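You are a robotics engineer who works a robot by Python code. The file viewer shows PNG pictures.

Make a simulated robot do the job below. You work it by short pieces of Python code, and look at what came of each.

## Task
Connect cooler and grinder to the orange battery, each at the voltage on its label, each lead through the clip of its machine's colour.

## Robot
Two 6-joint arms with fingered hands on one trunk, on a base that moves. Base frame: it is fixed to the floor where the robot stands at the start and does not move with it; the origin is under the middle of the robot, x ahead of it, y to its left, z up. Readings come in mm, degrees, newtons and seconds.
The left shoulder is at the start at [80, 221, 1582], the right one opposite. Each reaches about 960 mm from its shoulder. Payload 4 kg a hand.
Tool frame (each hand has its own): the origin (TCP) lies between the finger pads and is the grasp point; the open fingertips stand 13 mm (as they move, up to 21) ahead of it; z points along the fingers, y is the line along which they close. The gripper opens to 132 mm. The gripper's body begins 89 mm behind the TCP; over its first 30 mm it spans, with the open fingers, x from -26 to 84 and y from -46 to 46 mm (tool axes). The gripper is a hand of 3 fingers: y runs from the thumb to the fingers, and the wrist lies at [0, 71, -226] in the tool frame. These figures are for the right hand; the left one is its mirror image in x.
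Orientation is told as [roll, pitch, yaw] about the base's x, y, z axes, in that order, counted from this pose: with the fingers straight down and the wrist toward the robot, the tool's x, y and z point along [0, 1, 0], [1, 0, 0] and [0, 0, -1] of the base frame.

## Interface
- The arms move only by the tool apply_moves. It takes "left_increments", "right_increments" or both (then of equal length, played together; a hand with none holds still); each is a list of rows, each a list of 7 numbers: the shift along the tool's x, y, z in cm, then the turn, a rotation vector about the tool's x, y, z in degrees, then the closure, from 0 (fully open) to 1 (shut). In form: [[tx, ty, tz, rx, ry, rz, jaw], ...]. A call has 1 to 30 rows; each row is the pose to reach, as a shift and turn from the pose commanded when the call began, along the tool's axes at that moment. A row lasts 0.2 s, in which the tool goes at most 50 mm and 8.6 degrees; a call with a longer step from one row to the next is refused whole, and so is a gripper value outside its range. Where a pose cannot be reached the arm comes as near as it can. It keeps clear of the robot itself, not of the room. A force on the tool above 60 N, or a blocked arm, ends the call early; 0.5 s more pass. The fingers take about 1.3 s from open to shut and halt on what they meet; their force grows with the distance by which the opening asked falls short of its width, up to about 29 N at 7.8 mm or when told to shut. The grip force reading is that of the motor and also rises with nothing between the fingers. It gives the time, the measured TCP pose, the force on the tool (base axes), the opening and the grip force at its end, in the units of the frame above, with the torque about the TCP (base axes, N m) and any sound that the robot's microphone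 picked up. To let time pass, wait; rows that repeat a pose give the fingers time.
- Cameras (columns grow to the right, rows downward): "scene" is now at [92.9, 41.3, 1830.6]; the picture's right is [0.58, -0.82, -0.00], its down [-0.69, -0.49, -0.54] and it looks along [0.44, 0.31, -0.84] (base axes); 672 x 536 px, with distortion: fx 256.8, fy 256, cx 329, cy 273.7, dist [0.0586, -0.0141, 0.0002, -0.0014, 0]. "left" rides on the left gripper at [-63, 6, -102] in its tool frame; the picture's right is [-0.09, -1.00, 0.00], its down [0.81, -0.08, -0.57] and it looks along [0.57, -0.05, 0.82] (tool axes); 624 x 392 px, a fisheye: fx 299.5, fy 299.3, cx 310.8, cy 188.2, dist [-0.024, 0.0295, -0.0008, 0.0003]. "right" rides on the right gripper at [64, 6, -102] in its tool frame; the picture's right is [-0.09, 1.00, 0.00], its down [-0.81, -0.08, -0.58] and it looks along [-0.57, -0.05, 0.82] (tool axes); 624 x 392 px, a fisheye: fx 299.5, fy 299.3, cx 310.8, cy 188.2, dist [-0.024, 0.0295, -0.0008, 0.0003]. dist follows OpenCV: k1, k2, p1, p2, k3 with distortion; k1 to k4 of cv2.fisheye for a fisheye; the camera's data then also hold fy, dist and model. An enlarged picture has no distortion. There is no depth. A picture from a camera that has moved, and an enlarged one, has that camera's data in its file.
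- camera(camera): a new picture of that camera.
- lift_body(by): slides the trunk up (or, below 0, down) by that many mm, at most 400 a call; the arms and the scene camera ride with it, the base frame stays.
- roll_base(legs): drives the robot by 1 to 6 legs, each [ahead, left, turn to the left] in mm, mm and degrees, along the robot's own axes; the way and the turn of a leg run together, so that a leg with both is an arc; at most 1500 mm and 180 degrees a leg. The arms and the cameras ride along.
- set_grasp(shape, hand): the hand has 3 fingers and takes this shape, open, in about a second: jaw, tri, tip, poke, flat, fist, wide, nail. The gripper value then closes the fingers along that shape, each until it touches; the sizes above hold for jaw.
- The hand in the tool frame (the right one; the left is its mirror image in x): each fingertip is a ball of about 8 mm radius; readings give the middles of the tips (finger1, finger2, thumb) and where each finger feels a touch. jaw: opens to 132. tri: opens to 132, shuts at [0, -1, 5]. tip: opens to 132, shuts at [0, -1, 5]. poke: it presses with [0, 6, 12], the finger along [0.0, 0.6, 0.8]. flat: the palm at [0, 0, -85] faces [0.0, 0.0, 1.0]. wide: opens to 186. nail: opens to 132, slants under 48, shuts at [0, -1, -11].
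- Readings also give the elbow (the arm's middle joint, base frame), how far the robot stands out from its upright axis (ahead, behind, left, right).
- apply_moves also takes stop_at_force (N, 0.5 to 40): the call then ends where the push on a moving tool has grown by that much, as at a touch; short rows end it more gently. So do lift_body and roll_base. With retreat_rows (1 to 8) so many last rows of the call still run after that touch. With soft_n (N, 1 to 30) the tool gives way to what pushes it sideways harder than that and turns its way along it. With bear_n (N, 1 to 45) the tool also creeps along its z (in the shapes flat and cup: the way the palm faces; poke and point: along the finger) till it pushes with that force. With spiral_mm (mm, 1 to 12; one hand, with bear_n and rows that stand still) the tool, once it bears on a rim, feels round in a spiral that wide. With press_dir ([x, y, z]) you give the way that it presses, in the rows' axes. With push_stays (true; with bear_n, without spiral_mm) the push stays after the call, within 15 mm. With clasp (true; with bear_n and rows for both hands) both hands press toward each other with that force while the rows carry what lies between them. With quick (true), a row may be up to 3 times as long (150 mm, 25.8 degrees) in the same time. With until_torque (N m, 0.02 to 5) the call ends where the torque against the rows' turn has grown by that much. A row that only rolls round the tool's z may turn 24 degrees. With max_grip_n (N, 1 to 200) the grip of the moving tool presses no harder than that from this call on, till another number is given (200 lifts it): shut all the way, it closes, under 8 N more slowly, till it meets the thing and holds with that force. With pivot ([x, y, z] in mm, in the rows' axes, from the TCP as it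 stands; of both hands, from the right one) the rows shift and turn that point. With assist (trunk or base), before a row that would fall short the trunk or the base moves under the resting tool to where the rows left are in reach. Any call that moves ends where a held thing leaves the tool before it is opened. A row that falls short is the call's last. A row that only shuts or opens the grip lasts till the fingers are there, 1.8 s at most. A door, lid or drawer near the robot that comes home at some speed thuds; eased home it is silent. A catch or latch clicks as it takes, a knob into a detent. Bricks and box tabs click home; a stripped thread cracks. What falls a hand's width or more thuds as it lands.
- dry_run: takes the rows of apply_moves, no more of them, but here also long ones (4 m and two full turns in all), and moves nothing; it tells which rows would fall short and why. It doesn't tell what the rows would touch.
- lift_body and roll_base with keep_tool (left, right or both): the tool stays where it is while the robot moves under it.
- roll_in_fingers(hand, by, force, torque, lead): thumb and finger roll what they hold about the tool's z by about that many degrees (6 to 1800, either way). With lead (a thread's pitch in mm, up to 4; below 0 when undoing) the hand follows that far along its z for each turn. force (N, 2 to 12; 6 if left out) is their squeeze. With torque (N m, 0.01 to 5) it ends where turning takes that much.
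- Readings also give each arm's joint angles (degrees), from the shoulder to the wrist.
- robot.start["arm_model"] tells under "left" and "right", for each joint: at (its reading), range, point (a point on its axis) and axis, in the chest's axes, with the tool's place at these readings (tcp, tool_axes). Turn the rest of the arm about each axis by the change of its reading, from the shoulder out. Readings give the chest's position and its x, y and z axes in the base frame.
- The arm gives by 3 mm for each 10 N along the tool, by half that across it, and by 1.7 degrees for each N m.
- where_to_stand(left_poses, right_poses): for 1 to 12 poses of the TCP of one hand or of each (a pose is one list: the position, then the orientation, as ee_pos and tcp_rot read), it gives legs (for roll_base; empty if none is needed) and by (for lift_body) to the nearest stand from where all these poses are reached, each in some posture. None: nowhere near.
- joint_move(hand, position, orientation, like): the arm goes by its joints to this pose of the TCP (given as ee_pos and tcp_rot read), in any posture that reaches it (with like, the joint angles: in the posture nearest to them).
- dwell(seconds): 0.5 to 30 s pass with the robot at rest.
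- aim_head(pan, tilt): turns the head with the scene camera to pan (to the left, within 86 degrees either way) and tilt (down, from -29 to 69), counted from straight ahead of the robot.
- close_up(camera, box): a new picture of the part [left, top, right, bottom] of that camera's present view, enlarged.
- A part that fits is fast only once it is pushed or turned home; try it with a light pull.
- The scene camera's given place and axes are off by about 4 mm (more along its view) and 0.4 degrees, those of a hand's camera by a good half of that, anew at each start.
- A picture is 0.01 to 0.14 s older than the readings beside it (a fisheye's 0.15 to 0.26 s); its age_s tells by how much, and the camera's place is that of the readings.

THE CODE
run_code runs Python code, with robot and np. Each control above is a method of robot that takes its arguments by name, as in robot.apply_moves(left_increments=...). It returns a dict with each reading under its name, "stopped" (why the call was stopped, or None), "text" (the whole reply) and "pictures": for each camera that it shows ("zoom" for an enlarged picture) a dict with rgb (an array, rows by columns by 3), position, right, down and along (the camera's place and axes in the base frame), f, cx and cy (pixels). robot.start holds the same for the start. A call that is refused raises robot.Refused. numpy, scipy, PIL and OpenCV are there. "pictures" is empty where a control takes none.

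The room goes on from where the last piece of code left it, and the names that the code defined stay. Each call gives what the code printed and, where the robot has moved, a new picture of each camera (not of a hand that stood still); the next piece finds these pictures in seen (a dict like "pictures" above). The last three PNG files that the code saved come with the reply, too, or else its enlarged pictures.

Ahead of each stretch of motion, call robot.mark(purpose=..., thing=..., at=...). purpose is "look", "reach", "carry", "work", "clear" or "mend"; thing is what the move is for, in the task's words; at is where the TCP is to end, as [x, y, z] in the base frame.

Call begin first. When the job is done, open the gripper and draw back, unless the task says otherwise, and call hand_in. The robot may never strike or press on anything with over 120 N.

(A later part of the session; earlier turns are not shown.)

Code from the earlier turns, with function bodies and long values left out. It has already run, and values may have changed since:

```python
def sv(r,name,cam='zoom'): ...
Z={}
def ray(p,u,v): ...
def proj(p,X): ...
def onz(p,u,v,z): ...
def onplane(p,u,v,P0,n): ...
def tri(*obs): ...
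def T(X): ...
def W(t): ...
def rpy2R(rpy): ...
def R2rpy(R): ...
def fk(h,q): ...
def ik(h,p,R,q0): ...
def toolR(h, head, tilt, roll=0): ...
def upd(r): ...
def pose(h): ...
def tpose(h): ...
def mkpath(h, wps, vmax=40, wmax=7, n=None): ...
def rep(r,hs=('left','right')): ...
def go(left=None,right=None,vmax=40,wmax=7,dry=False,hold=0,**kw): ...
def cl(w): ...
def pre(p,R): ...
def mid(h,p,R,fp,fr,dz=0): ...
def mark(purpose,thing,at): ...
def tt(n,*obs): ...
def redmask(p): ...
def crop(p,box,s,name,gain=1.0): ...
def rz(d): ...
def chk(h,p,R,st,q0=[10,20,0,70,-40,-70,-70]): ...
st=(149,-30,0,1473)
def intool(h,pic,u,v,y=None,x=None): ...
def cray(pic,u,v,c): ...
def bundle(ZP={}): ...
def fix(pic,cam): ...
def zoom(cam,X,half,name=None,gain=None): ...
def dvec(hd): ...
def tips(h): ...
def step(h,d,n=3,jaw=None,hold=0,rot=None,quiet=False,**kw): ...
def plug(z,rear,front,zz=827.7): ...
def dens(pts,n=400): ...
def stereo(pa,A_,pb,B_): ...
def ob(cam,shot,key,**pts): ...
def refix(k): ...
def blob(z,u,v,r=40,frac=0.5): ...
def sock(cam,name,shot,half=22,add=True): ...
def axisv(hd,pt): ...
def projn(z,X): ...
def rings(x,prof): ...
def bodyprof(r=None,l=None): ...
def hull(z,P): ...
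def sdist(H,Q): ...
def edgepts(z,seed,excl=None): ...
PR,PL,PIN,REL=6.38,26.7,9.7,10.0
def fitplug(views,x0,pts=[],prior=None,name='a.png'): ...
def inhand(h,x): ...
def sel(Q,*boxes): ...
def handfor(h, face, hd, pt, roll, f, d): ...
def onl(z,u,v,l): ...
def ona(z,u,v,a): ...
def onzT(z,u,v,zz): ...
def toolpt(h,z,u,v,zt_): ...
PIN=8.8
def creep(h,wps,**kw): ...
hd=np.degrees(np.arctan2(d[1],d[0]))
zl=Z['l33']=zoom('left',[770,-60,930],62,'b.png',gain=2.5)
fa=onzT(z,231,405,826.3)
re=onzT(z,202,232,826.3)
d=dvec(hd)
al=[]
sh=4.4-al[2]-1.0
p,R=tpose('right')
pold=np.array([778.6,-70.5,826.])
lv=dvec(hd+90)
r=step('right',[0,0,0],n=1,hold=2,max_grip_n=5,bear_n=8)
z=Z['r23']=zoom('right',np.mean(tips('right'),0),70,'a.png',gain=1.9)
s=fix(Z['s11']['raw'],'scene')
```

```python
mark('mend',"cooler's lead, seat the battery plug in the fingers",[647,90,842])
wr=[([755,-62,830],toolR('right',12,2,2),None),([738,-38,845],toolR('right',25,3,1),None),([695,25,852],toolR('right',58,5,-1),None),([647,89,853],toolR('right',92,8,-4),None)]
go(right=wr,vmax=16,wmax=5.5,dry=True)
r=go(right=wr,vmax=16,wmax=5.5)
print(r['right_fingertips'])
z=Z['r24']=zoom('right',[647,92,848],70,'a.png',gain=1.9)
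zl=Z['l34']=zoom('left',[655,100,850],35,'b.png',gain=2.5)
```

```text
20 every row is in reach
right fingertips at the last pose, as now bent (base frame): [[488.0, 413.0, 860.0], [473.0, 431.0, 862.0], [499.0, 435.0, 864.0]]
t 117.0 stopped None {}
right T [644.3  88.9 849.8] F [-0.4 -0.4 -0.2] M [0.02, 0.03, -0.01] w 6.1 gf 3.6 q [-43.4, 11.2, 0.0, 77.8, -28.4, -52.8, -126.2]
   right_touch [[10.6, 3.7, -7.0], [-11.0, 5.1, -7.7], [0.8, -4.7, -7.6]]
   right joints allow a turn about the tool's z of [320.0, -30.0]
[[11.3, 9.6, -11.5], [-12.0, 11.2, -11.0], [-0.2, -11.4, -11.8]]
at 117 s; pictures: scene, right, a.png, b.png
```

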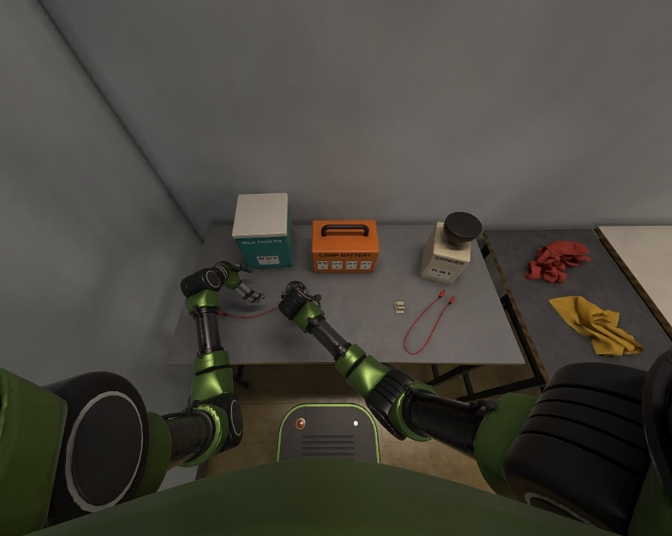

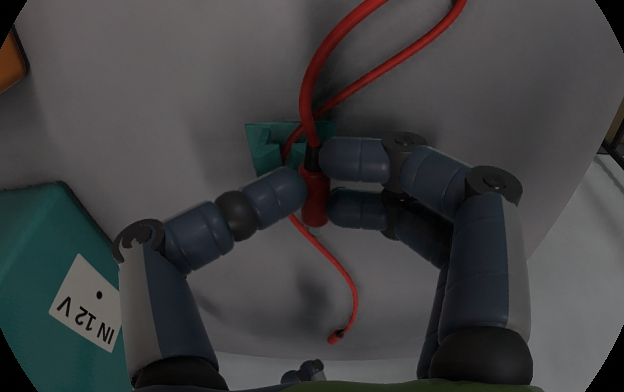

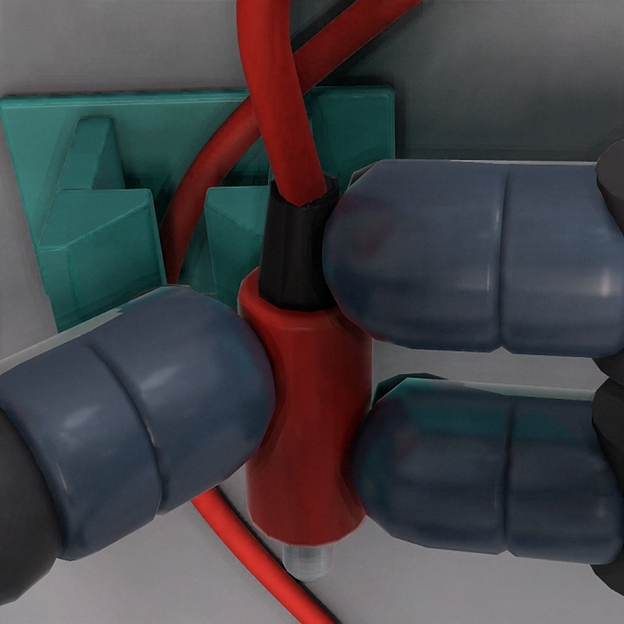

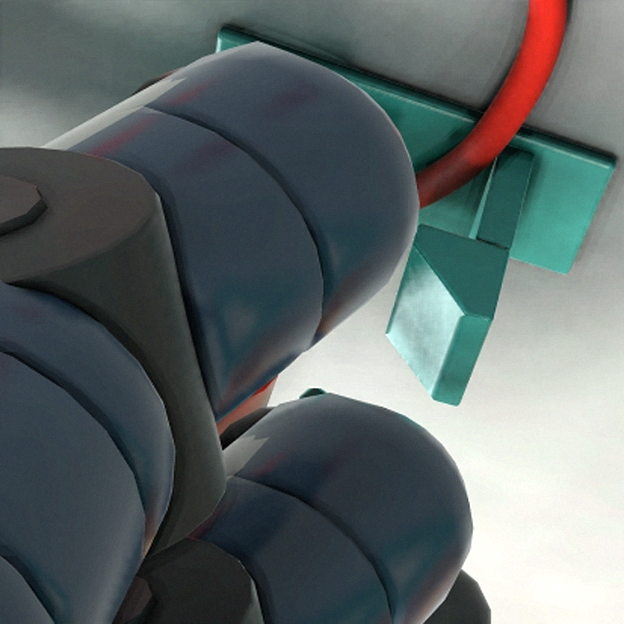

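```python
for n,uv,zz in [('plateF',(0,97),820.8),('plateN',(394,87),820.8),('lipF',(151,190),835.7),('lipN',(208,188),835.7),('topFout',(38,250),845.5),('topFin',(60,246),845.5)]: print(n,onzT(z,*uv,zz),onl(z,*uv,83.5))
p,R=tpose('right')
for n,uv,zz in [('rel',(305,190),-5.5),('rear',(305,293),-5.5),('face',(307,512),-5.5)]: q=toolpt('right',z,*uv,zz);print(n,q,p+R@q)
print(tips('right'))
```

```text
plateF [682.8  81.6 820.8] [683.9  83.5 817.6]
plateN [638.2  81.6 820.8] [638.2  83.5 817.5]
lipF [663.8  84.5 835.7] [663.5  83.5 837.1]
lipN [657.7  84.4 835.7] [657.5  83.5 837. ]
topFout [674.   84.8 845.5] [673.4  83.5 847.2]
topFin [671.7  84.3 845.5] [671.3  83.5 846.6]
rel [15.5 -1.6 -5.5] [646.2  72.8 853.2]
rear [ 5.  -2.4 -5.5] [646.6  83.2 854.7]
face [-21.6  -4.5  -5.5] [647.6 109.6 858.5]
[array([634.5,  75.8, 859. ]), array([632. ,  98.9, 861.6]), array([655. ,  87.8, 862.3])]
at 117 s; pictures: none, as the robot has not moved
```

```python
r=creep('right',[[0.9,1.2,-0.5],[1.7,2.5,-1.2],[1.7,2.5,-2.2],[1.7,2.5,-3.2]])
r=step('right',[0,0,-5.5],n=8,hold=2,max_grip_n=2.5,stop_at_force=14)
print(r['right_fingertips'],tips('right'))
z=Z['r25']=zoom('right',[647,92,848],70,'a.png',gain=1.9)
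```

```text
t 118.4 stopped None {}
right T [646.2  92.2 847.2] F [ 0.8 -0.3  0.9] M [0.0, 0.0, -0.01] w 6.2 gf 3.9 q [-43.4, 11.7, 0.0, 76.5, -28.7, -52.2, -125.5]
   right_touch [[10.3, 4.3, -7.1], [-11.3, 5.5, -8.1], [0.2, -6.4, -8.2]]
   right joints allow a turn about the tool's z of [320.0, -30.0]
t 120.5 stopped None {}
right T [646.3  92.5 845.4] F [-1.4 -1.4  8.3] M [-0.06, -0.04, -0.01] w 6.8 gf 1.7 q [-43.5, 12.0, 0.0, 75.7, -29.0, -51.7, -125.2]
   left_mean force [-0.08, -0.23, -0.13]
   right_mean force [-0.86, -0.68, 7.81]
   right_touch [[10.9, 4.2, -10.1], [-11.5, 4.3, -8.7], [0.5, -4.9, -10.1]]
   right joints allow a turn about the tool's z of [320.0, -30.0]
[[11.3, 10.2, -11.7], [-12.0, 11.2, -11.0], [0.1, -11.4, -12.5]] [array([635.9,  79.3, 854.7]), array([634. , 102.4, 857.2]), array([656.9,  91. , 858.5])]
at 121 s; pictures: scene, right, a.png
```

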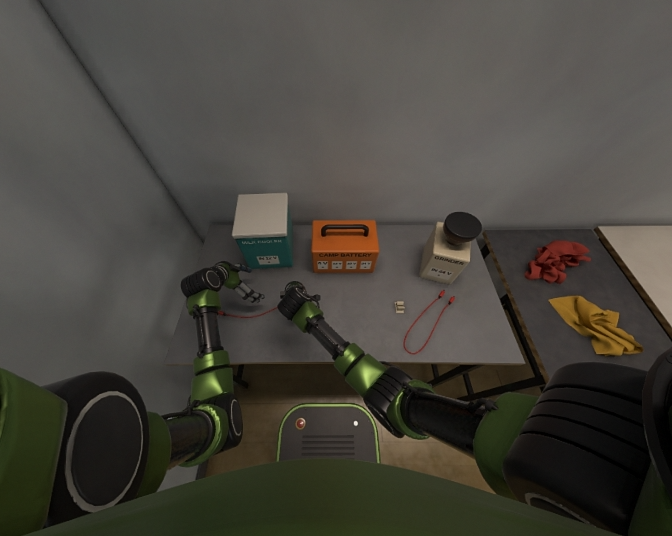

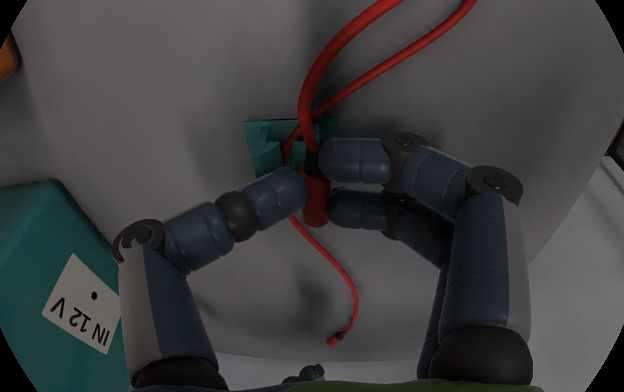

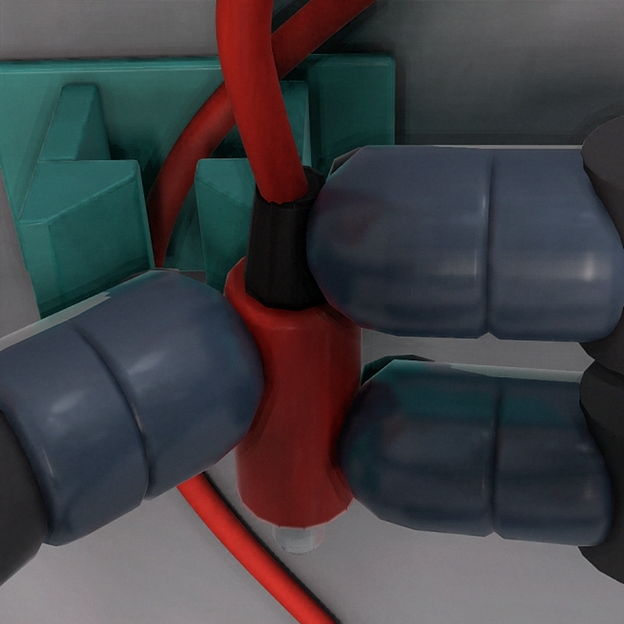

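```python
r=step('right',[0,0,-1.5],n=3,jaw=cl(10),hold=3)
print(r['right_fingertips'],tips('right'))
z=Z['r26']=zoom('right',[647,92,848],70,'a.png',gain=1.9)
```

```text
t 122.8 stopped None {}
right T [646.5  93.  838.9] F [0.4 0.8 0.6] M [-0.01, 0.02, 0.01] w 9.8 gf 0.0 q [-43.5, 12.1, 0.0, 74.9, -29.2, -51.1, -124.8]
   left_mean force [0.29, -0.02, 0.27]
   right_mean force [-0.05, -0.53, 0.65]
   right_touch [None, [-11.3, 5.8, -9.6], [-0.6, -5.0, -11.6]]
   right joints allow a turn about the tool's z of [320.0, -30.0]
[[12.0, 12.1, -11.0], [-12.6, 13.6, -10.3], [-0.6, -13.2, -12.5]] [array([634.2,  79.2, 847.3]), array([631.7, 103.6, 849.9]), array([658.8,  92.3, 852.2])]
at 123 s; pictures: scene, right, a.png
```

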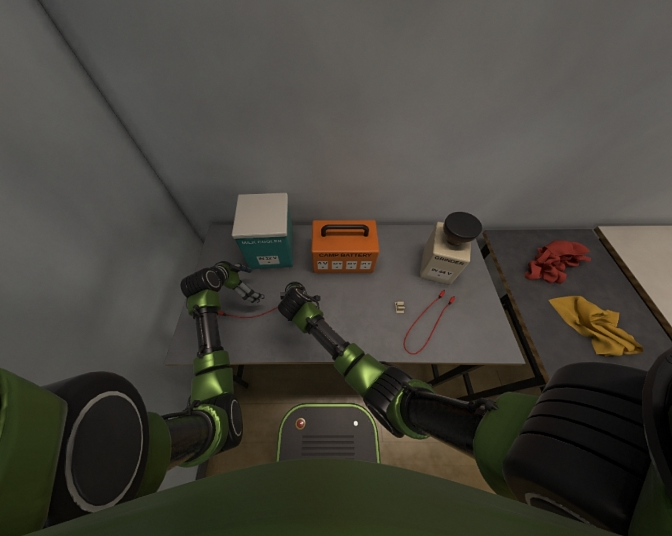

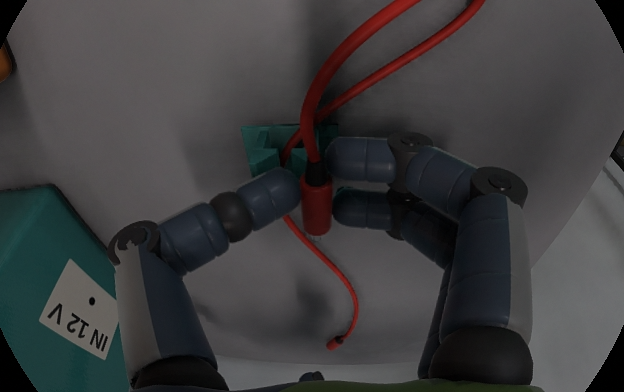

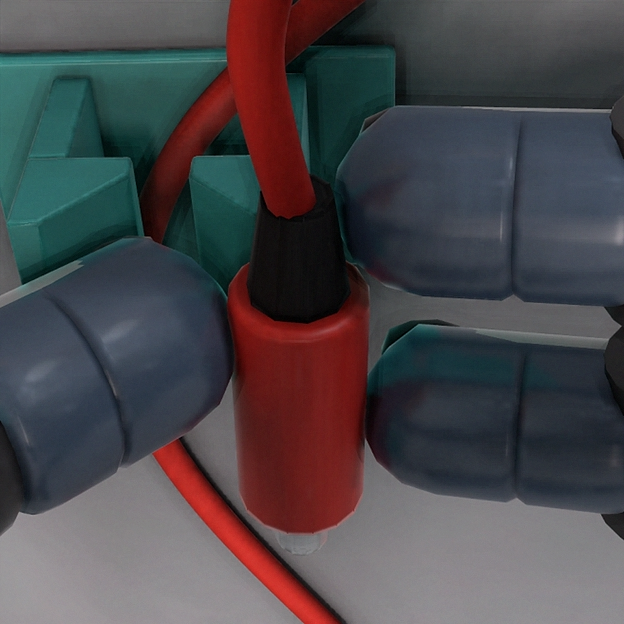

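```python
Q=sel(edgepts(z,(300,430)),(225,375,262,535),(340,440,372,535),(262,515,340,535),(360,285,375,385),(222,262,250,300))
x=fitplug([(z,Q)],[647,112,852,90,0],prior=lambda x:[(x[2]-PL/2*np.sin(np.radians(x[4]))-852.2)/.3],name='b.png');f,d=inhand('right',x)
r=step('right',[0,0,0],n=1,jaw=1.0,hold=6,max_grip_n=18)
print(r['right_fingertips'],tips('right'))
z=Z['r27']=zoom('right',[647,92,848],70,'a.png',gain=1.9)
```

```text
face [648.9 117.  848.4] head 87.7 pitch 3.9 rear [647.8  90.4 846.6] cost 11.4
in tool: face [-25.   -3.8  -5.9] rel tilt 4.3 yaw -4.5
   tip behind face 38.4 offset [-1.2 12.9 -2.2]
   tip behind face 14.0 offset [-1.5 16.3 -3.3]
   tip behind face 24.0 offset [  0.5 -11.2  -4.8]
t 124.4 stopped None {}
right T [646.4  92.8 838.8] F [ 0.2  0.3 -0.3] M [-0.0, 0.01, -0.01] w 8.3 gf 18.1 q [-43.5, 12.0, 0.0, 74.9, -29.2, -51.1, -124.8]
   left_mean force [-0.11, 0.02, -0.04]
   right_mean force [0.17, -0.37, 0.04]
   right_touch [[10.4, 5.3, -14.0], [-10.8, 6.5, -12.0], [0.1, -5.8, -14.1]]
   right joints allow a turn about the tool's z of [320.0, -30.0]
[[12.3, 9.3, -11.8], [-12.1, 12.2, -11.5], [0.3, -11.6, -14.4]] [array([636.9,  78.6, 848.1]), array([633. , 102.7, 851. ]), array([657.1,  90.9, 853.8])]
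at 125 s; pictures: scene, b.png, a.png
```

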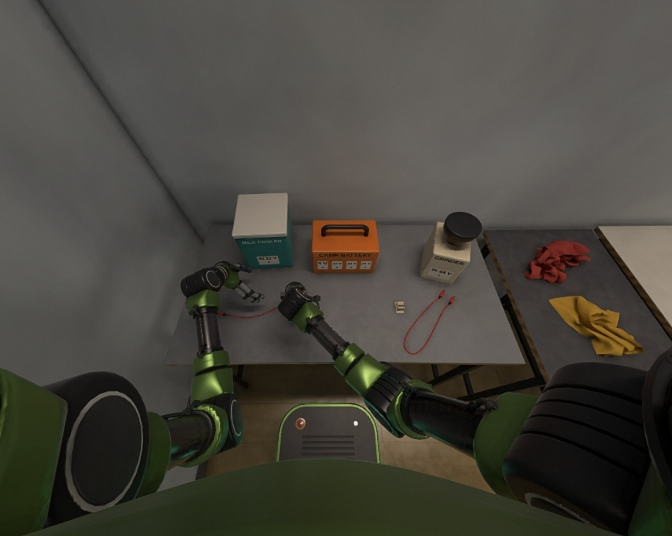

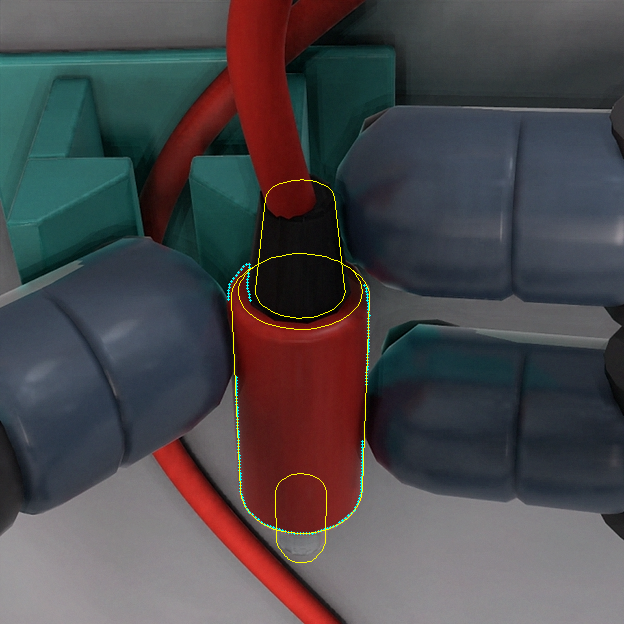

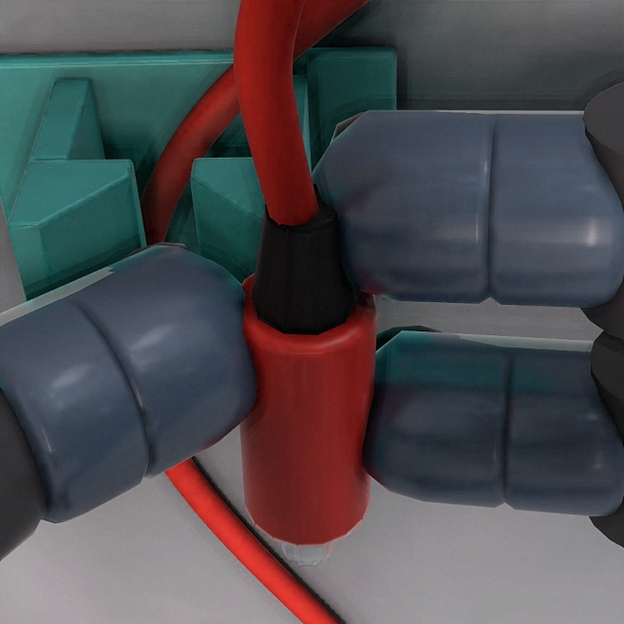

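```python
fa=toolpt('right',z,307,508,-11.2);rl=toolpt('right',z,301,209,-15.8);rr=toolpt('right',z,309,310,-14.5);print(fa,rr,rl,np.linalg.norm(fa-rr))
GF=fa;GD=(fa-rl)/np.linalg.norm(fa-rl);print(GD,np.degrees(np.arcsin(GD[2])))
S12=np.array([810.,-72.2,872.])
pp,Rp=handfor('right',S12-(PIN+7)*axisv(-0.3,0),-0.3,0,6,GF,GD)
print(pp,*chk('right',pp,Rp,st));print(*chk('right',pp+[15,0,0],Rp,st))
mark('carry',"cooler's lead, plug to the battery's 12 V socket",pp)
p0,R_0=tpose('right')
wr=[(p0+[0,-3,14],None,None),([690,20,864],toolR('right',55,7,0),None),([745,-50,861],toolR('right',15,7,4),None),(pp,Rp,None)]
r=go(right=wr,vmax=20,wmax=6.5)
z=Z['r28']=zoom('right',S12-[18,0,0],60,'a.png',gain=2)
zl=Z['l35']=zoom('left',S12-[18,0,0],16,'b.png',gain=2.)
```

```text
[-22.5  -3.  -11.2] [  3.7  -0.8 -14.5] [ 14.4  -0.6 -15.8] 26.43004603644821
[-1.  -0.1  0.1] 7.090944323667119
[773.2 -69.  858.3] [-24.1  31.3   0.   50.5 -34.1 -89.5 -63.6] 0.0 26 [ 432.6 -158.7 1173.3] [ 737.1  -22.8 1088. ]
[-23.4  34.8   0.   44.6 -34.3 -87.1 -62.7] 0.0 28 [ 449.9 -153.9 1187.6] [ 752.1  -22.8 1088. ]
t 128.8 stopped None {}
right T [775.1 -68.9 859.1] F [ 0.5 -1.4 -0.6] M [0.04, 0.02, 0.01] w 8.3 gf 18.1 q [-24.5, 30.9, 0.0, 51.8, -34.3, -89.9, -63.7]
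   right_touch [[11.2, 5.0, -14.0], [-10.6, 7.1, -11.9], [-0.6, -5.1, -14.4]]
   right joints allow a turn about the tool's z of [250.0, -100.0]
at 129 s; pictures: scene, right, a.png, b.png
```

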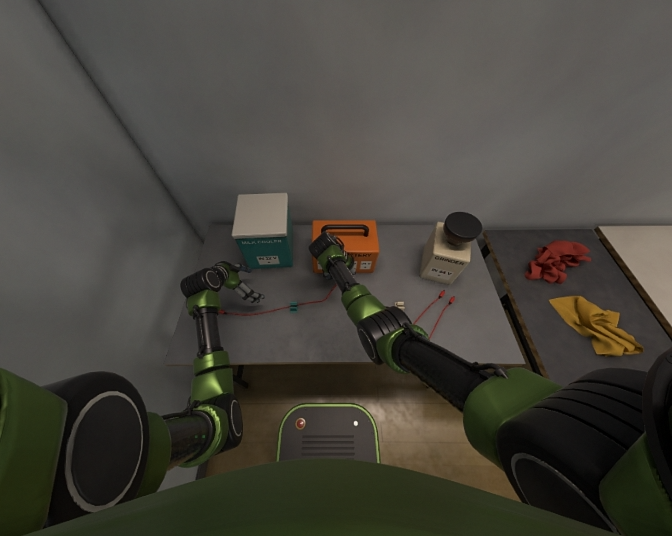

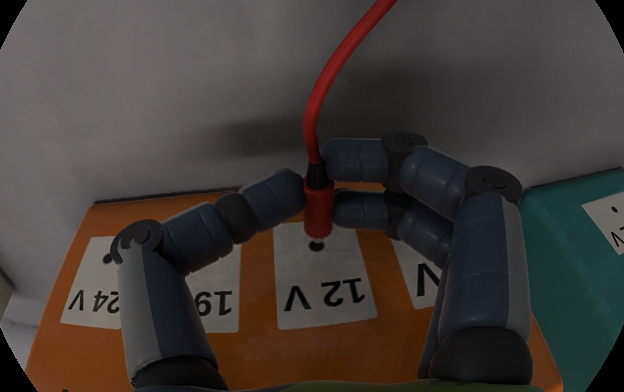

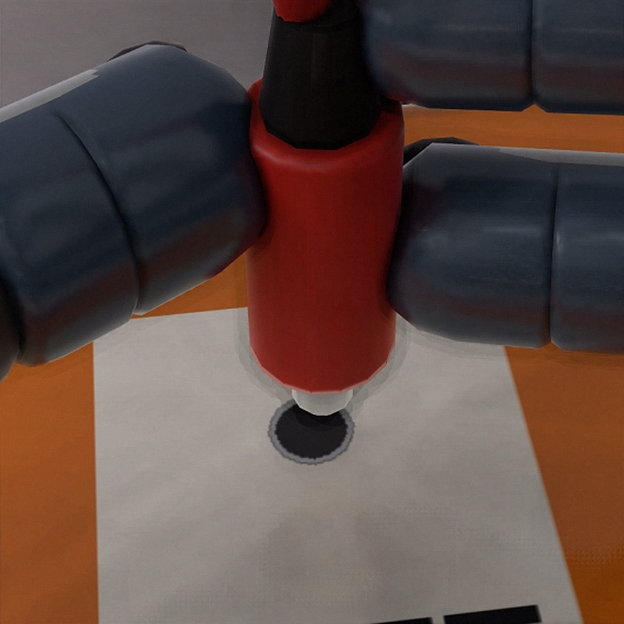

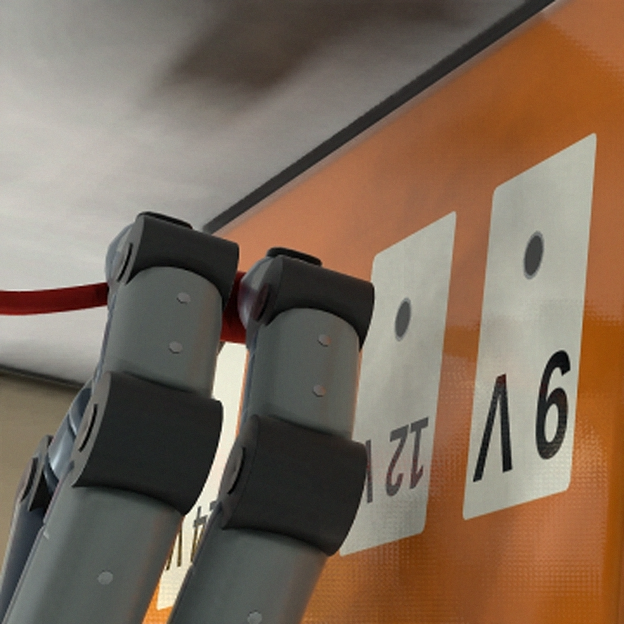

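```python
cs,_=blob(zl,403,319,40,0.4);sl=onl(zl,*cs,-72.4);print(sl)
for n,uv in dict(bot=(241,270.5),top1=(222,340),top2=(243,344),cord=(105,294)).items(): print(n,onl(zl,*uv,-71.5)-sl)
sr=onzT(z,311,431,871.5);print(sr)
for n,uv in dict(tip=(323,392),face=(323,352),rear=(326,124)).items(): print(n,onzT(z,*uv,871.5)-sr)
```

```text
[808.8 -72.4 870.8]
bot [-31.6   0.9  -3.4]
top1 [-33.2   0.9   9.3]
top2 [-29.4   0.9   9.4]
cord [-54.8   0.9   4.7]
[810.6 -72.6 871.5]
tip [-5.6  1.2  0. ]
face [-11.3   1.3   0. ]
rear [-38.4   2.    0. ]
at 129 s; pictures: none, as the robot has not moved
```

```python
mark('work',"cooler's lead, plug into the battery's 12 V socket",[789,-70,857])
TIP=list(GF+PIN*GD)
r=step('right',[2.5,-1.1,-2.4],n=3,rot=[0,-1,1.2],pivot=TIP)
r=step('right',[12,0,0],n=16,stop_at_force=6)
z=Z['r29']=zoom('right',S12-[18,0,0],60,'a.png',gain=2)
zl=Z['l36']=zoom('left',S12-[18,0,0],16,'b.png',gain=2.)
```

```text
t 130.4 stopped None {}
right T [775.  -71.3 855.1] F [ 0.  -0.5 -0.7] M [0.0, 0.02, 0.0] w 8.3 gf 18.3 q [-24.4, 30.4, 0.0, 52.1, -34.8, -88.6, -64.1]
   right_touch [[10.9, 4.9, -14.3], [-10.8, 6.3, -11.6], [0.3, -4.5, -13.7]]
   right joints allow a turn about the tool's z of [250.0, -90.0]
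t 133.8 stopped None {}
right T [785.  -71.3 857.5] F [-5.2  1.5 -0.1] M [-0.04, -0.09, -0.01] w 8.4 gf 18.5 q [-24.0, 32.8, 0.0, 48.0, -35.0, -86.9, -63.5]
   right_touch [[11.4, 5.1, -13.4], [-11.5, 7.3, -11.3], [0.0, -4.7, -14.5]]
   right joints allow a turn about the tool's z of [50.0, -90.0]
at 134 s; pictures: scene, right, a.png, b.png
```

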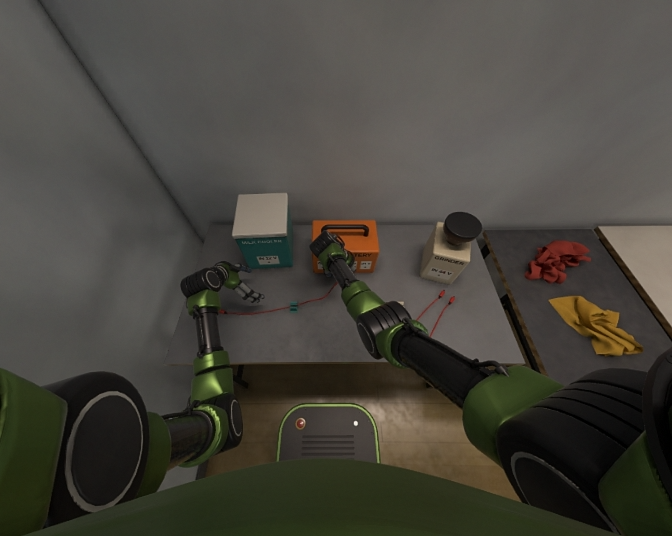

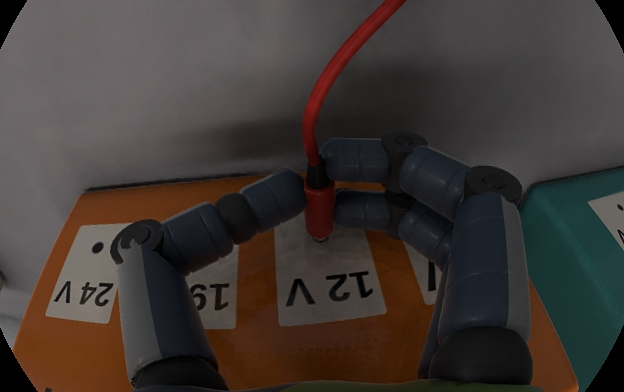

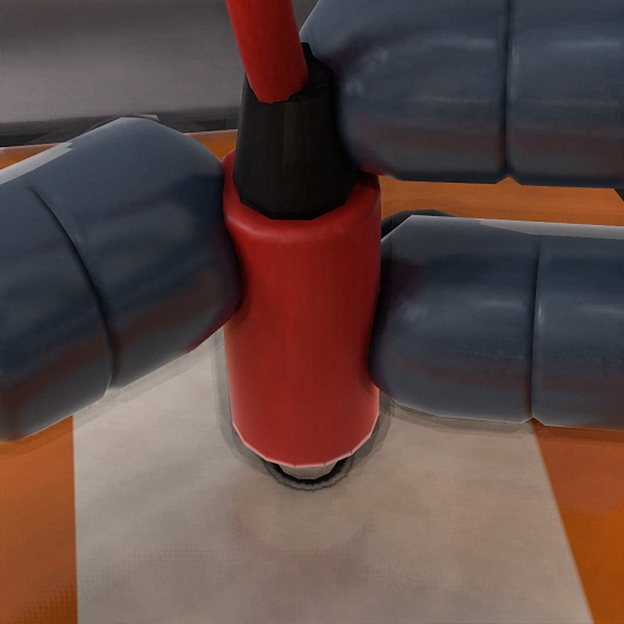

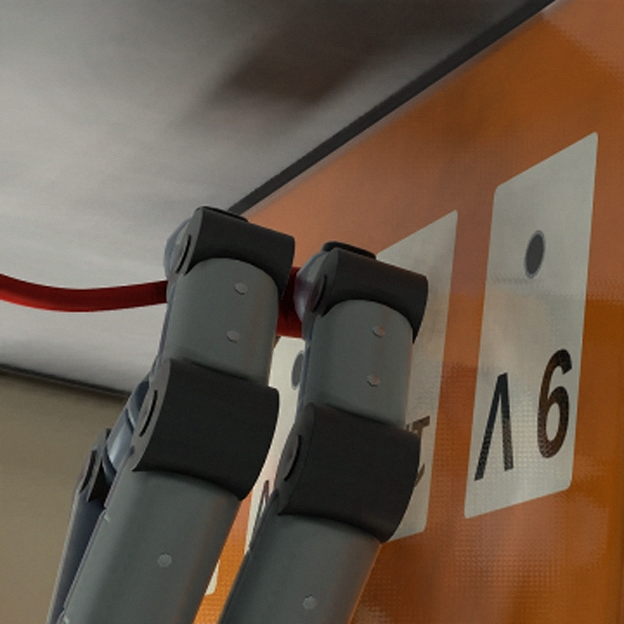

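```python
r=step('right',[6,0,0],n=10,stop_at_force=10)
z=Z['r30']=zoom('right',S12-[18,0,0],60,'a.png',gain=2)
zl=Z['l37']=zoom('left',S12-[18,0,0],16,'b.png',gain=2.)
```

```text
t 136.2 stopped None {'heard': 'snap'}
right T [790.3 -70.6 855.9] F [-8.2  2.6  0.8] M [-0.03, -0.16, 0.01] w 8.4 gf 17.4 q [-23.8, 34.1, 0.0, 45.5, -35.1, -85.9, -63.1]
   right_touch [[10.6, 5.3, -14.3], [-10.9, 7.0, -12.6], [0.3, -5.4, -13.6]]
   right joints allow a turn about the tool's z of [40.0, -90.0]
   heard snap
at 136 s; pictures: scene, right, a.png, b.png
```

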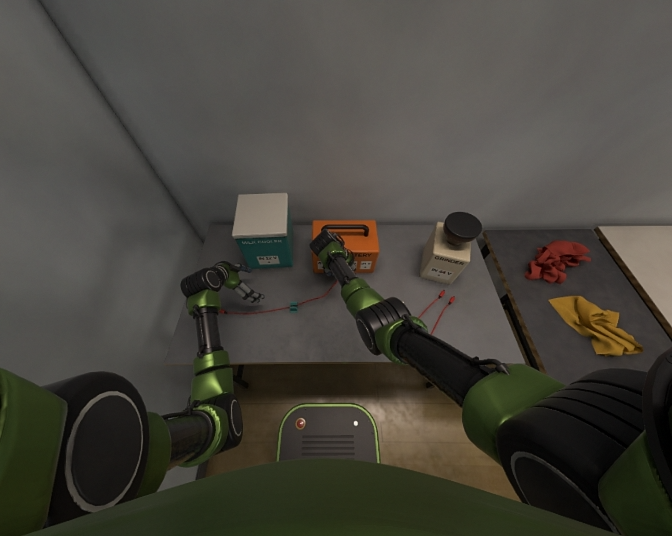

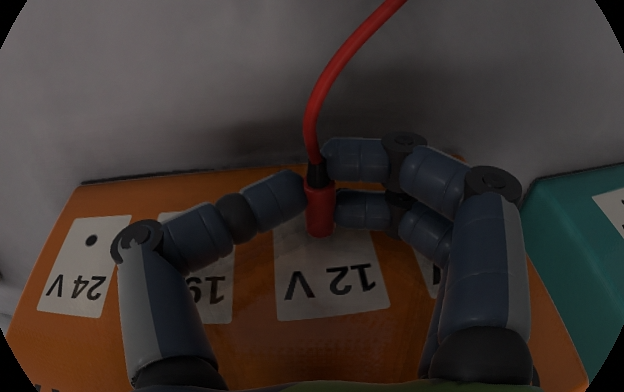

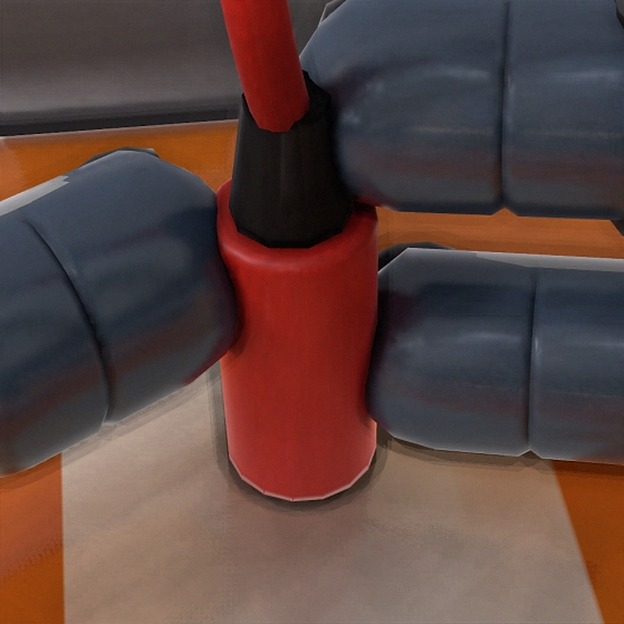

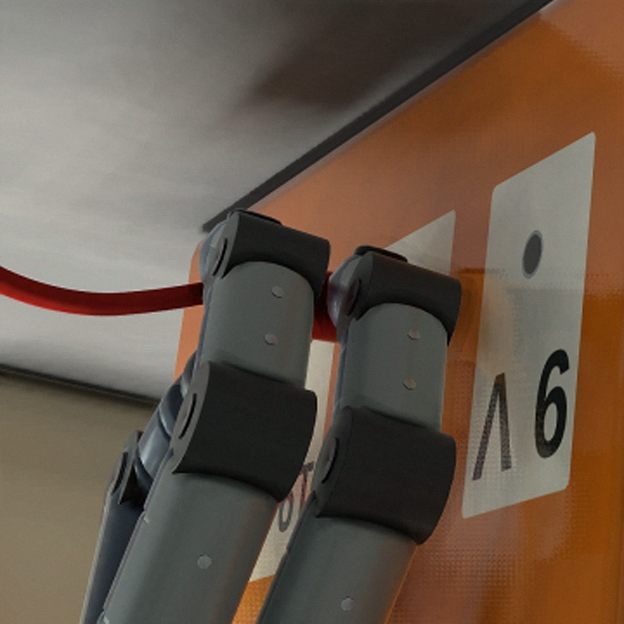

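```python
r=step('right',[-2.6,0.4,0],n=5,hold=3)
```

```text
t 138.1 stopped None {}
right T [791.1 -70.9 856.5] F [-1.3  1.9 -1.2] M [-0.03, -0.01, 0.03] w 8.3 gf 17.6 q [-23.8, 33.7, 0.0, 46.6, -35.0, -86.4, -63.3]
   left_mean force [-0.05, 0.1, 0.18]
   right_mean force [-2.18, 0.17, -1.08]
   right_touch [[10.9, 5.1, -13.8], [-11.0, 6.3, -11.3], [0.6, -5.1, -14.0]]
   right joints allow a turn about the tool's z of [40.0, -90.0]
at 138 s; pictures: scene
```

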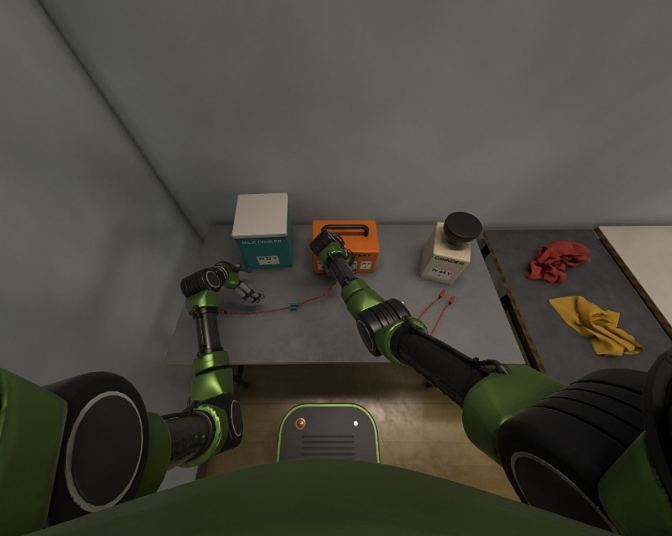

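```python
r=step('right',[-1.6,0,0],n=4,hold=3)
z=Z['r31']=zoom('right',S12-[18,0,0],60,'a.png',gain=2)
```

```text
t 139.6 stopped None {}
right T [790.5 -70.4 856.6] F [2.1 1.1 1.3] M [0.02, 0.01, 0.0] w 8.3 gf 18.2 q [-23.9, 33.6, 0.0, 46.5, -35.0, -86.3, -63.1]
   left_mean force [-0.48, -0.23, 0.05]
   right_mean force [0.56, 0.84, 0.78]
   right_touch [[11.5, 4.8, -14.2], [-10.6, 7.9, -11.7], [-0.3, -4.6, -13.9]]
   right joints allow a turn about the tool's z of [40.0, -90.0]
at 140 s; pictures: scene, a.png
```

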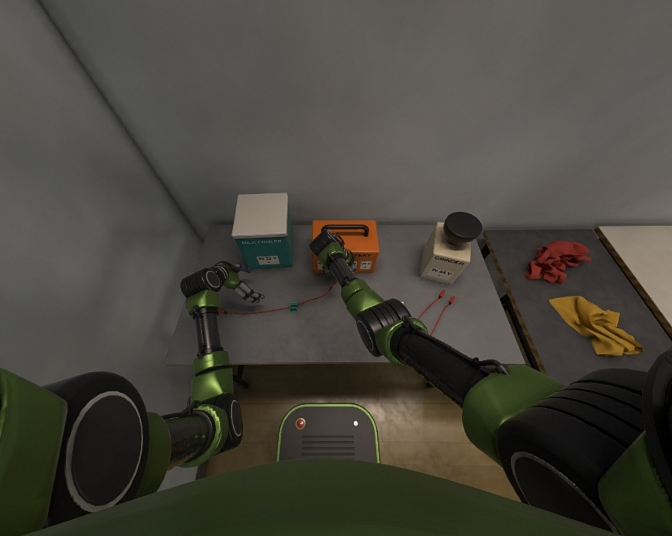

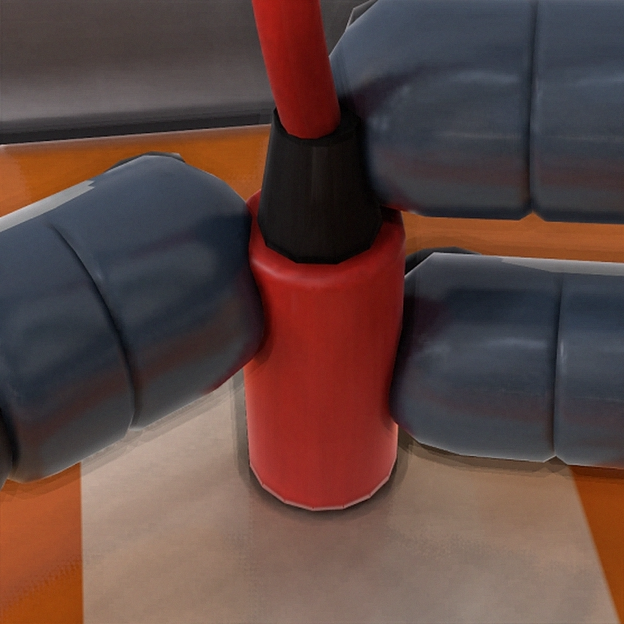

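```python
r=step('right',[-1.2,0,0],n=3,hold=3)
z=Z['r32']=zoom('right',S12-[18,0,0],60,'a.png',gain=2)
Z['s16']=zoom('scene',[660,230,830],60,'b.png')
```

```text
t 140.9 stopped None {}
right T [790.1 -70.4 856.7] F [ 5.2  0.9 -0.7] M [-0.01, 0.08, 0.04] w 8.3 gf 18.0 q [-23.9, 33.4, 0.0, 47.0, -35.0, -86.6, -63.3]
   left_mean force [-0.11, -0.26, 0.13]
   right_mean force [4.12, 3.28, 0.1]
   right_touch [[10.0, 5.2, -13.3], [-11.6, 6.6, -12.4], [-0.5, -5.5, -13.7]]
   right joints allow a turn about the tool's z of [40.0, -90.0]
at 141 s; pictures: scene, a.png, b.png
```

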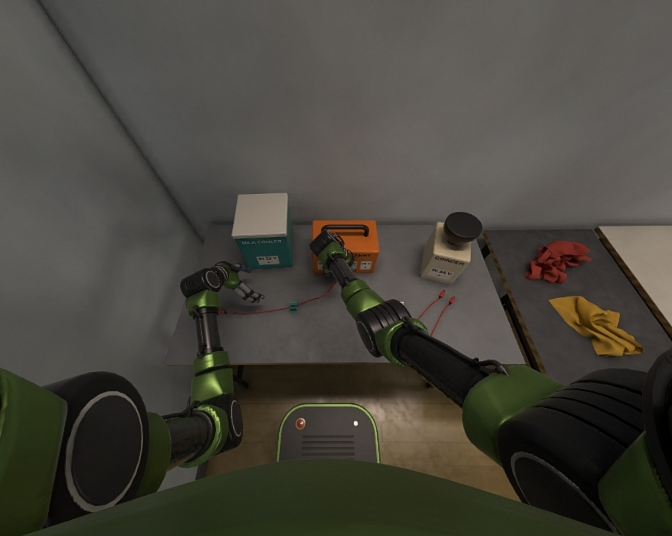

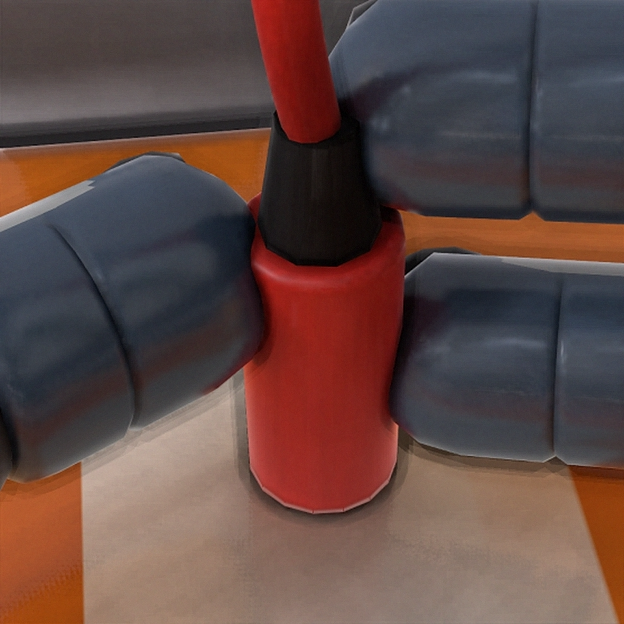

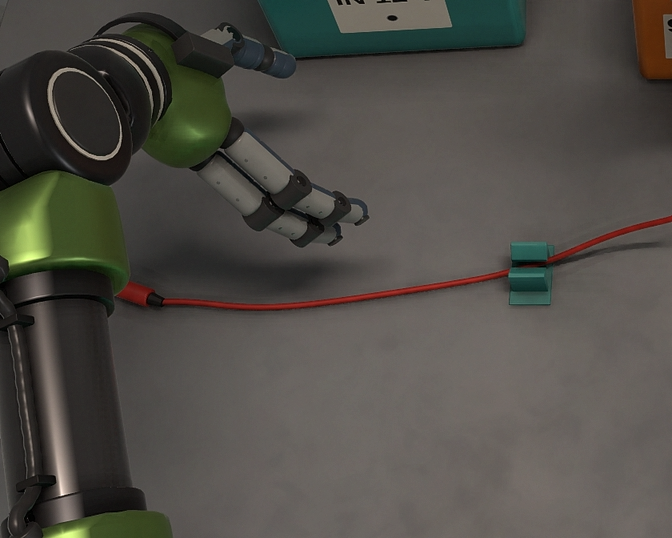

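```python
z=Z['s16'];print(T(onz(z,160,301,826.3)),T(onz(z,150,297,826.3)),T(onz(z,125,289,826.3)))
for h,p_,hd_,tl,ro in [('left',[642,320,818],68,2,-3),('left',[642,320,840],68,2,-3),('left',[642,320,840],68,10,-3),('left',[647,100,839],-88,14,4),('left',[647,100,852],-88,14,4),('left',[647,100,839],-88,14,0),('left',[647,100,839],-85,14,2),('left',[670,100,839],-88,14,-8),('left',[812,200,857],0,15,0),('left',[812,200,857],0,15,-8)]:
    print(h,p_,hd_,tl,ro,*chk(h,p_,toolR(h,hd_,tl,ro),st,q0=[0,10,0,80,-20,-70,-130 if hd_<0 else -30]))
for s_ in [(149,-30,0,1473),(149,-150,0,1473),(149,-200,0,1473),(149,-150,-10,1473)]:
  print(s_)
  for h,p_,hd_,tl,ro in [('right',[702,-468,818],-40,2,3),('right',[702,-468,845],-40,4,3),('right',[676,-498,818],-40,2,3),('right',[646,-308,839],92,10,-4),('right',[658,-230,830],92,10,0),('right',[787,-180,857],3,7,6),('right',[746,-452,857],-15,13,6)]:
    print('  ',h,p_,hd_,*chk(h,p_,toolR(h,hd_,tl,ro),s_,q0=[0,10,0,80,-20,-70,-130 if hd_>60 else -40]))
```

```text
[637.8 341.1 826.3] [640.7 348.3 826.3] [646.6 366.2 826.3]
left [642, 320, 818] 68 2 -3 [  12.2   16.     0.    67.2  -23.  -112.8  -36.8] 0.0 2 [ 361.7  219.9 1123.8] [ 689.5  290.6 1046.8]
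left [642, 320, 840] 68 2 -3 [  12.4   14.8    0.    72.2  -23.7 -115.   -38.8] 5.9 0 [ 354.4  218.7 1120.9] [ 686.2  291.3 1065.9]
left [642, 320, 840] 68 10 -3 [   8.9   12.5    0.    75.3  -27.8 -114.8  -32.8] 0.0 0 [ 341.7  208.7 1115.8] [ 678.   261.5 1065.5]
left [647, 100, 839] -88 14 4 [  -6.7   -7.1    0.    95.9    6.6  -43.5 -169.5] 0.0 3 [ 216.5  191.5 1096.6] [ 555.4  151.6 1052.4]
left [647, 100, 852] -88 14 4 [  -6.7   -7.3    0.    98.3    6.3  -45.6 -169.1] 0.0 3 [ 215.1  191.6 1096.7] [ 555.4  151.6 1065.4]
left [647, 100, 839] -88 14 0 [  -6.3   -4.9    0.    94.6    7.   -48.3 -169.2] 0.0 3 [ 230.7  189.8 1096.6] [ 570.5  152.1 1057.8]
left [647, 100, 839] -85 14 2 [  -7.3   -6.4    0.    95.6    3.2  -45.6 -164.1] 0.0 8 [ 221.4  190.9 1096.6] [ 560.3  147.6 1055.2]
left [670, 100, 839] -88 14 -8 [  -5.3    3.2    0.    87.     8.   -56.8 -169.1] 0.0 3 [ 283.9  185.  1101.4] [ 624.6  153.2 1065.5]
left [812, 200, 857] 0 15 0 [ -6.6  24.9   0.   58.7 -42.4 -78.3 -70.9] 0.0 37 [ 416.   168.2 1149.8] [ 749.6  129.3 1074.8]
left [812, 200, 857] 0 15 -8 [ -3.3  24.    0.   61.4 -34.  -76.7 -74.9] 0.0 38 [ 412.1  179.7 1147. ] [ 749.6  160.3 1082.6]
(149, -30, 0, 1473)
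   right [702, -468, 818] -40 [ 18.3  27.3   0.   50.  -34.8 -91.2 -63.9] 0.0 24 [ 420.5 -315.9 1158.1] [ 729.8 -417.9 1046.9]
   right [702, -468, 845] -40 [ 18.   24.1   0.   59.7 -35.5 -95.3 -66.1] 0.0 20 [ 403.9 -309.3 1147.1] [ 723.8 -412.8 1073.5]
   right [676, -498, 818] -40 [ 22.3  24.2   0.   55.  -35.6 -90.4 -68.3] 0.0 25 [ 399.2 -322.9 1147.3] [ 703.8 -447.9 1046.9]
   right [646, -308, 839] 92 [   5.    -7.4    0.    97.    -2.7  -45.1 -172. ] 57.6 0 [ 214.3 -250.3 1096.5] [ 554.9 -280.2 1057. ]
   right [658, -230, 830] 92 [  -1.8   -3.6    0.    92.7    1.4  -48.8 -172. ] 27.2 0 [ 239.7 -250.9 1096.7] [ 581.1 -240.1 1054.4]
   right [787, -180, 857] 3 [-12.5  26.9   0.   57.5 -34.7 -85.6 -74.6] 0.0 29 [ 424.  -207.3 1156.8] [ 753.1 -134.6 1087.1]
   right [746, -452, 857] -15 [ 16.5  19.4   0.   68.6 -34.8 -77.7 -81.7] 0.0 37 [ 378.6 -296.7 1132.5] [ 705.2 -393.1 1083. ]
(149, -150, 0, 1473)
   right [702, -468, 818] -40 [   5.3   22.     0.    58.4  -31.3 -100.7  -54.9] 0.0 14 [ 399.9 -387.5 1140.3] [ 729.8 -417.9 1046.9]
   right [702, -468, 845] -40 [   4.8   19.6    0.    66.6  -32.7 -104.6  -56.5] 0.0 10 [ 386.  -384.7 1133.2] [ 723.8 -412.8 1073.5]
   right [676, -498, 818] -40 [   9.1   17.7    0.    64.8  -32.7 -100.5  -59.3] 0.0 15 [ 373.5 -395.1 1128.1] [ 703.8 -447.9 1046.9]
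   right [646, -308, 839] 92 [  -5.9   -7.3    0.    96.8    3.   -45.1 -172. ] 10.9 0 [ 215.2 -372.4 1096.5] [ 555.2 -337.  1056.8]
   right [658, -230, 830] 92 [ -15.5   -0.9    0.    89.5   -1.6  -47.7 -162.2] 0.0 10 [ 256.  -362.8 1097.8] [ 584.7 -271.6 1052.2]
   right [787, -180, 857] 3 [-24.2  36.    0.   42.2 -33.8 -87.  -61.5] 0.0 28 [ 454.3 -268.5 1193.1] [ 753.1 -134.6 1087.1]
   right [746, -452, 857] -15 [  2.6  15.8   0.   73.6 -35.9 -86.9 -71.2] 0.0 28 [ 363.8 -377.6 1123.3] [ 705.2 -393.1 1083. ]
(149, -200, 0, 1473)
   right [702, -468, 818] -40 [  -0.4   21.6    0.    59.1  -29.3 -103.7  -50. ] 0.0 11 [ 398.2 -420.2 1139. ] [ 729.8 -417.9 1046.9]
   right [702, -468, 845] -40 [  -1.    19.3    0.    67.   -30.9 -107.7  -51.5] 0.0 7 [ 384.7 -418.6 1132.3] [ 723.8 -412.8 1073.5]
   right [676, -498, 818] -40 [   3.2   16.7    0.    66.2  -30.9 -104.   -54.4] 0.0 11 [ 369.2 -429.3 1125.5] [ 703.8 -447.9 1046.9]
   right [646, -308, 839] 92 [ -12.1   -6.1    0.    95.5    0.8  -44.6 -166.9] 0.0 5 [ 223.2 -421.8 1096.4] [ 557.4 -350.1 1055.8]
   right [658, -230, 830] 92 [ -22.6    1.6    0.    86.6   -7.8  -48.  -152.6] 0.0 19 [ 270.  -402.7 1099.7] [ 584.7 -271.6 1052.2]
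   right [787, -180, 857] 3 [-28.5  44.2   0.   27.  -33.2 -83.5 -54.2] 0.0 25 [ 478.7 -283.5 1231.9] [ 753.1 -134.6 1087.1]
   right [746, -452, 857] -15 [ -3.4  15.9   0.   73.5 -35.9 -90.4 -66.3] 0.0 25 [ 364.  -413.2 1123.4] [ 705.2 -393.1 1083. ]
(149, -150, -10, 1473)
   right [702, -468, 818] -40 [ -6.1  30.8   0.   44.1 -30.3 -96.7 -50.8] 0.0 18 [ 409.7 -396.3 1171.4] [ 729.8 -417.9 1046.9]
   right [702, -468, 845] -40 [  -6.6   27.3    0.    54.6  -31.7 -101.8  -52.9] 0.0 13 [ 390.7 -393.2 1158. ] [ 723.8 -412.8 1073.5]
   right [676, -498, 818] -40 [ -2.7  25.3   0.   53.2 -31.8 -98.1 -55.6] 0.0 17 [ 378.4 -406.  1151.1] [ 703.8 -447.9 1046.9]
   right [646, -308, 839] 92 [ -16.4   -1.1    0.    90.4    3.4  -44.8 -172. ] 8.8 0 [ 216.  -377.8 1097.7] [ 555.6 -339.9 1056.7]
   right [658, -230, 830] 92 [ -25.4    5.5    0.    82.1   -1.4  -46.7 -162.4] 0.0 10 [ 256.6 -361.7 1103.8] [ 584.7 -271.6 1052.2]
   right [787, -180, 857] 3 [-33.4  51.9   0.   12.1 -35.3 -73.6 -53.5] 6.5 10 [ 477.5 -254.6 1272.7] [ 744.9 -139.  1089.5]
   right [746, -452, 857] -15 [ -8.7  22.9   0.   63.2 -36.  -85.  -68.1] 0.0 30 [ 366.5 -385.3 1143.2] [ 705.2 -393.1 1083. ]
at 141 s; pictures: none, as the robot has not moved
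```

```python
p0,R_0=tpose('right')
wr=[(p0+[-3,0,22],None,cl(30)),(p0+[-50,-25,55],toolR('right',0,10,3),cl(30)),([620,-300,915],toolR('right',-15,10),cl(30))]
hd=72.;rear=np.array([641.,350.5,826.3])
Rg=toolR('left',hd,6,-3)
midp=np.r_[(rear+4.2*dvec(hd))[:2],831.]
pg=midp+11.8*Rg[:,2]
wl=[([690,290,895],toolR('left',-10,20),cl(50)),([655,335,862],toolR('left',45,12,-2),cl(24)),(pg+[0,0,16],Rg,cl(24))]
for p_,R_,_ in wl: print(*chk('left',p_,R_,st))
go(left=wl,right=wr,vmax=25,wmax=6.8,dry=True)
```

```text
[  6.7  -1.1   0.   98.7 -35.  -70.5 -95.5] 0.0 44 [ 256.1  194.  1097.9] [ 597.7  233.8 1106.9]
[   8.7    9.5    0.    82.5  -37.8 -105.4  -55.2] 0.0 10 [ 323.1  205.4 1110.1] [ 662.3  257.3 1084.9]
[  15.1   16.1    0.    69.8  -25.7 -113.9  -35.4] 0.0 1 [ 360.9  226.9 1124.2] [ 687.9  314.8 1063. ]
26 every row is in reach
left fingertips at the last pose, as now bent (base frame): [[404.0, 657.0, 832.0], [397.0, 680.0, 835.0], [278.0, 635.0, 828.0]]
right fingertips at the last pose, as now bent (base frame): [[666.0, 94.0, 924.0], [688.0, 104.0, 928.0], [683.0, 78.0, 929.0]]
at 141 s; pictures: scene
```

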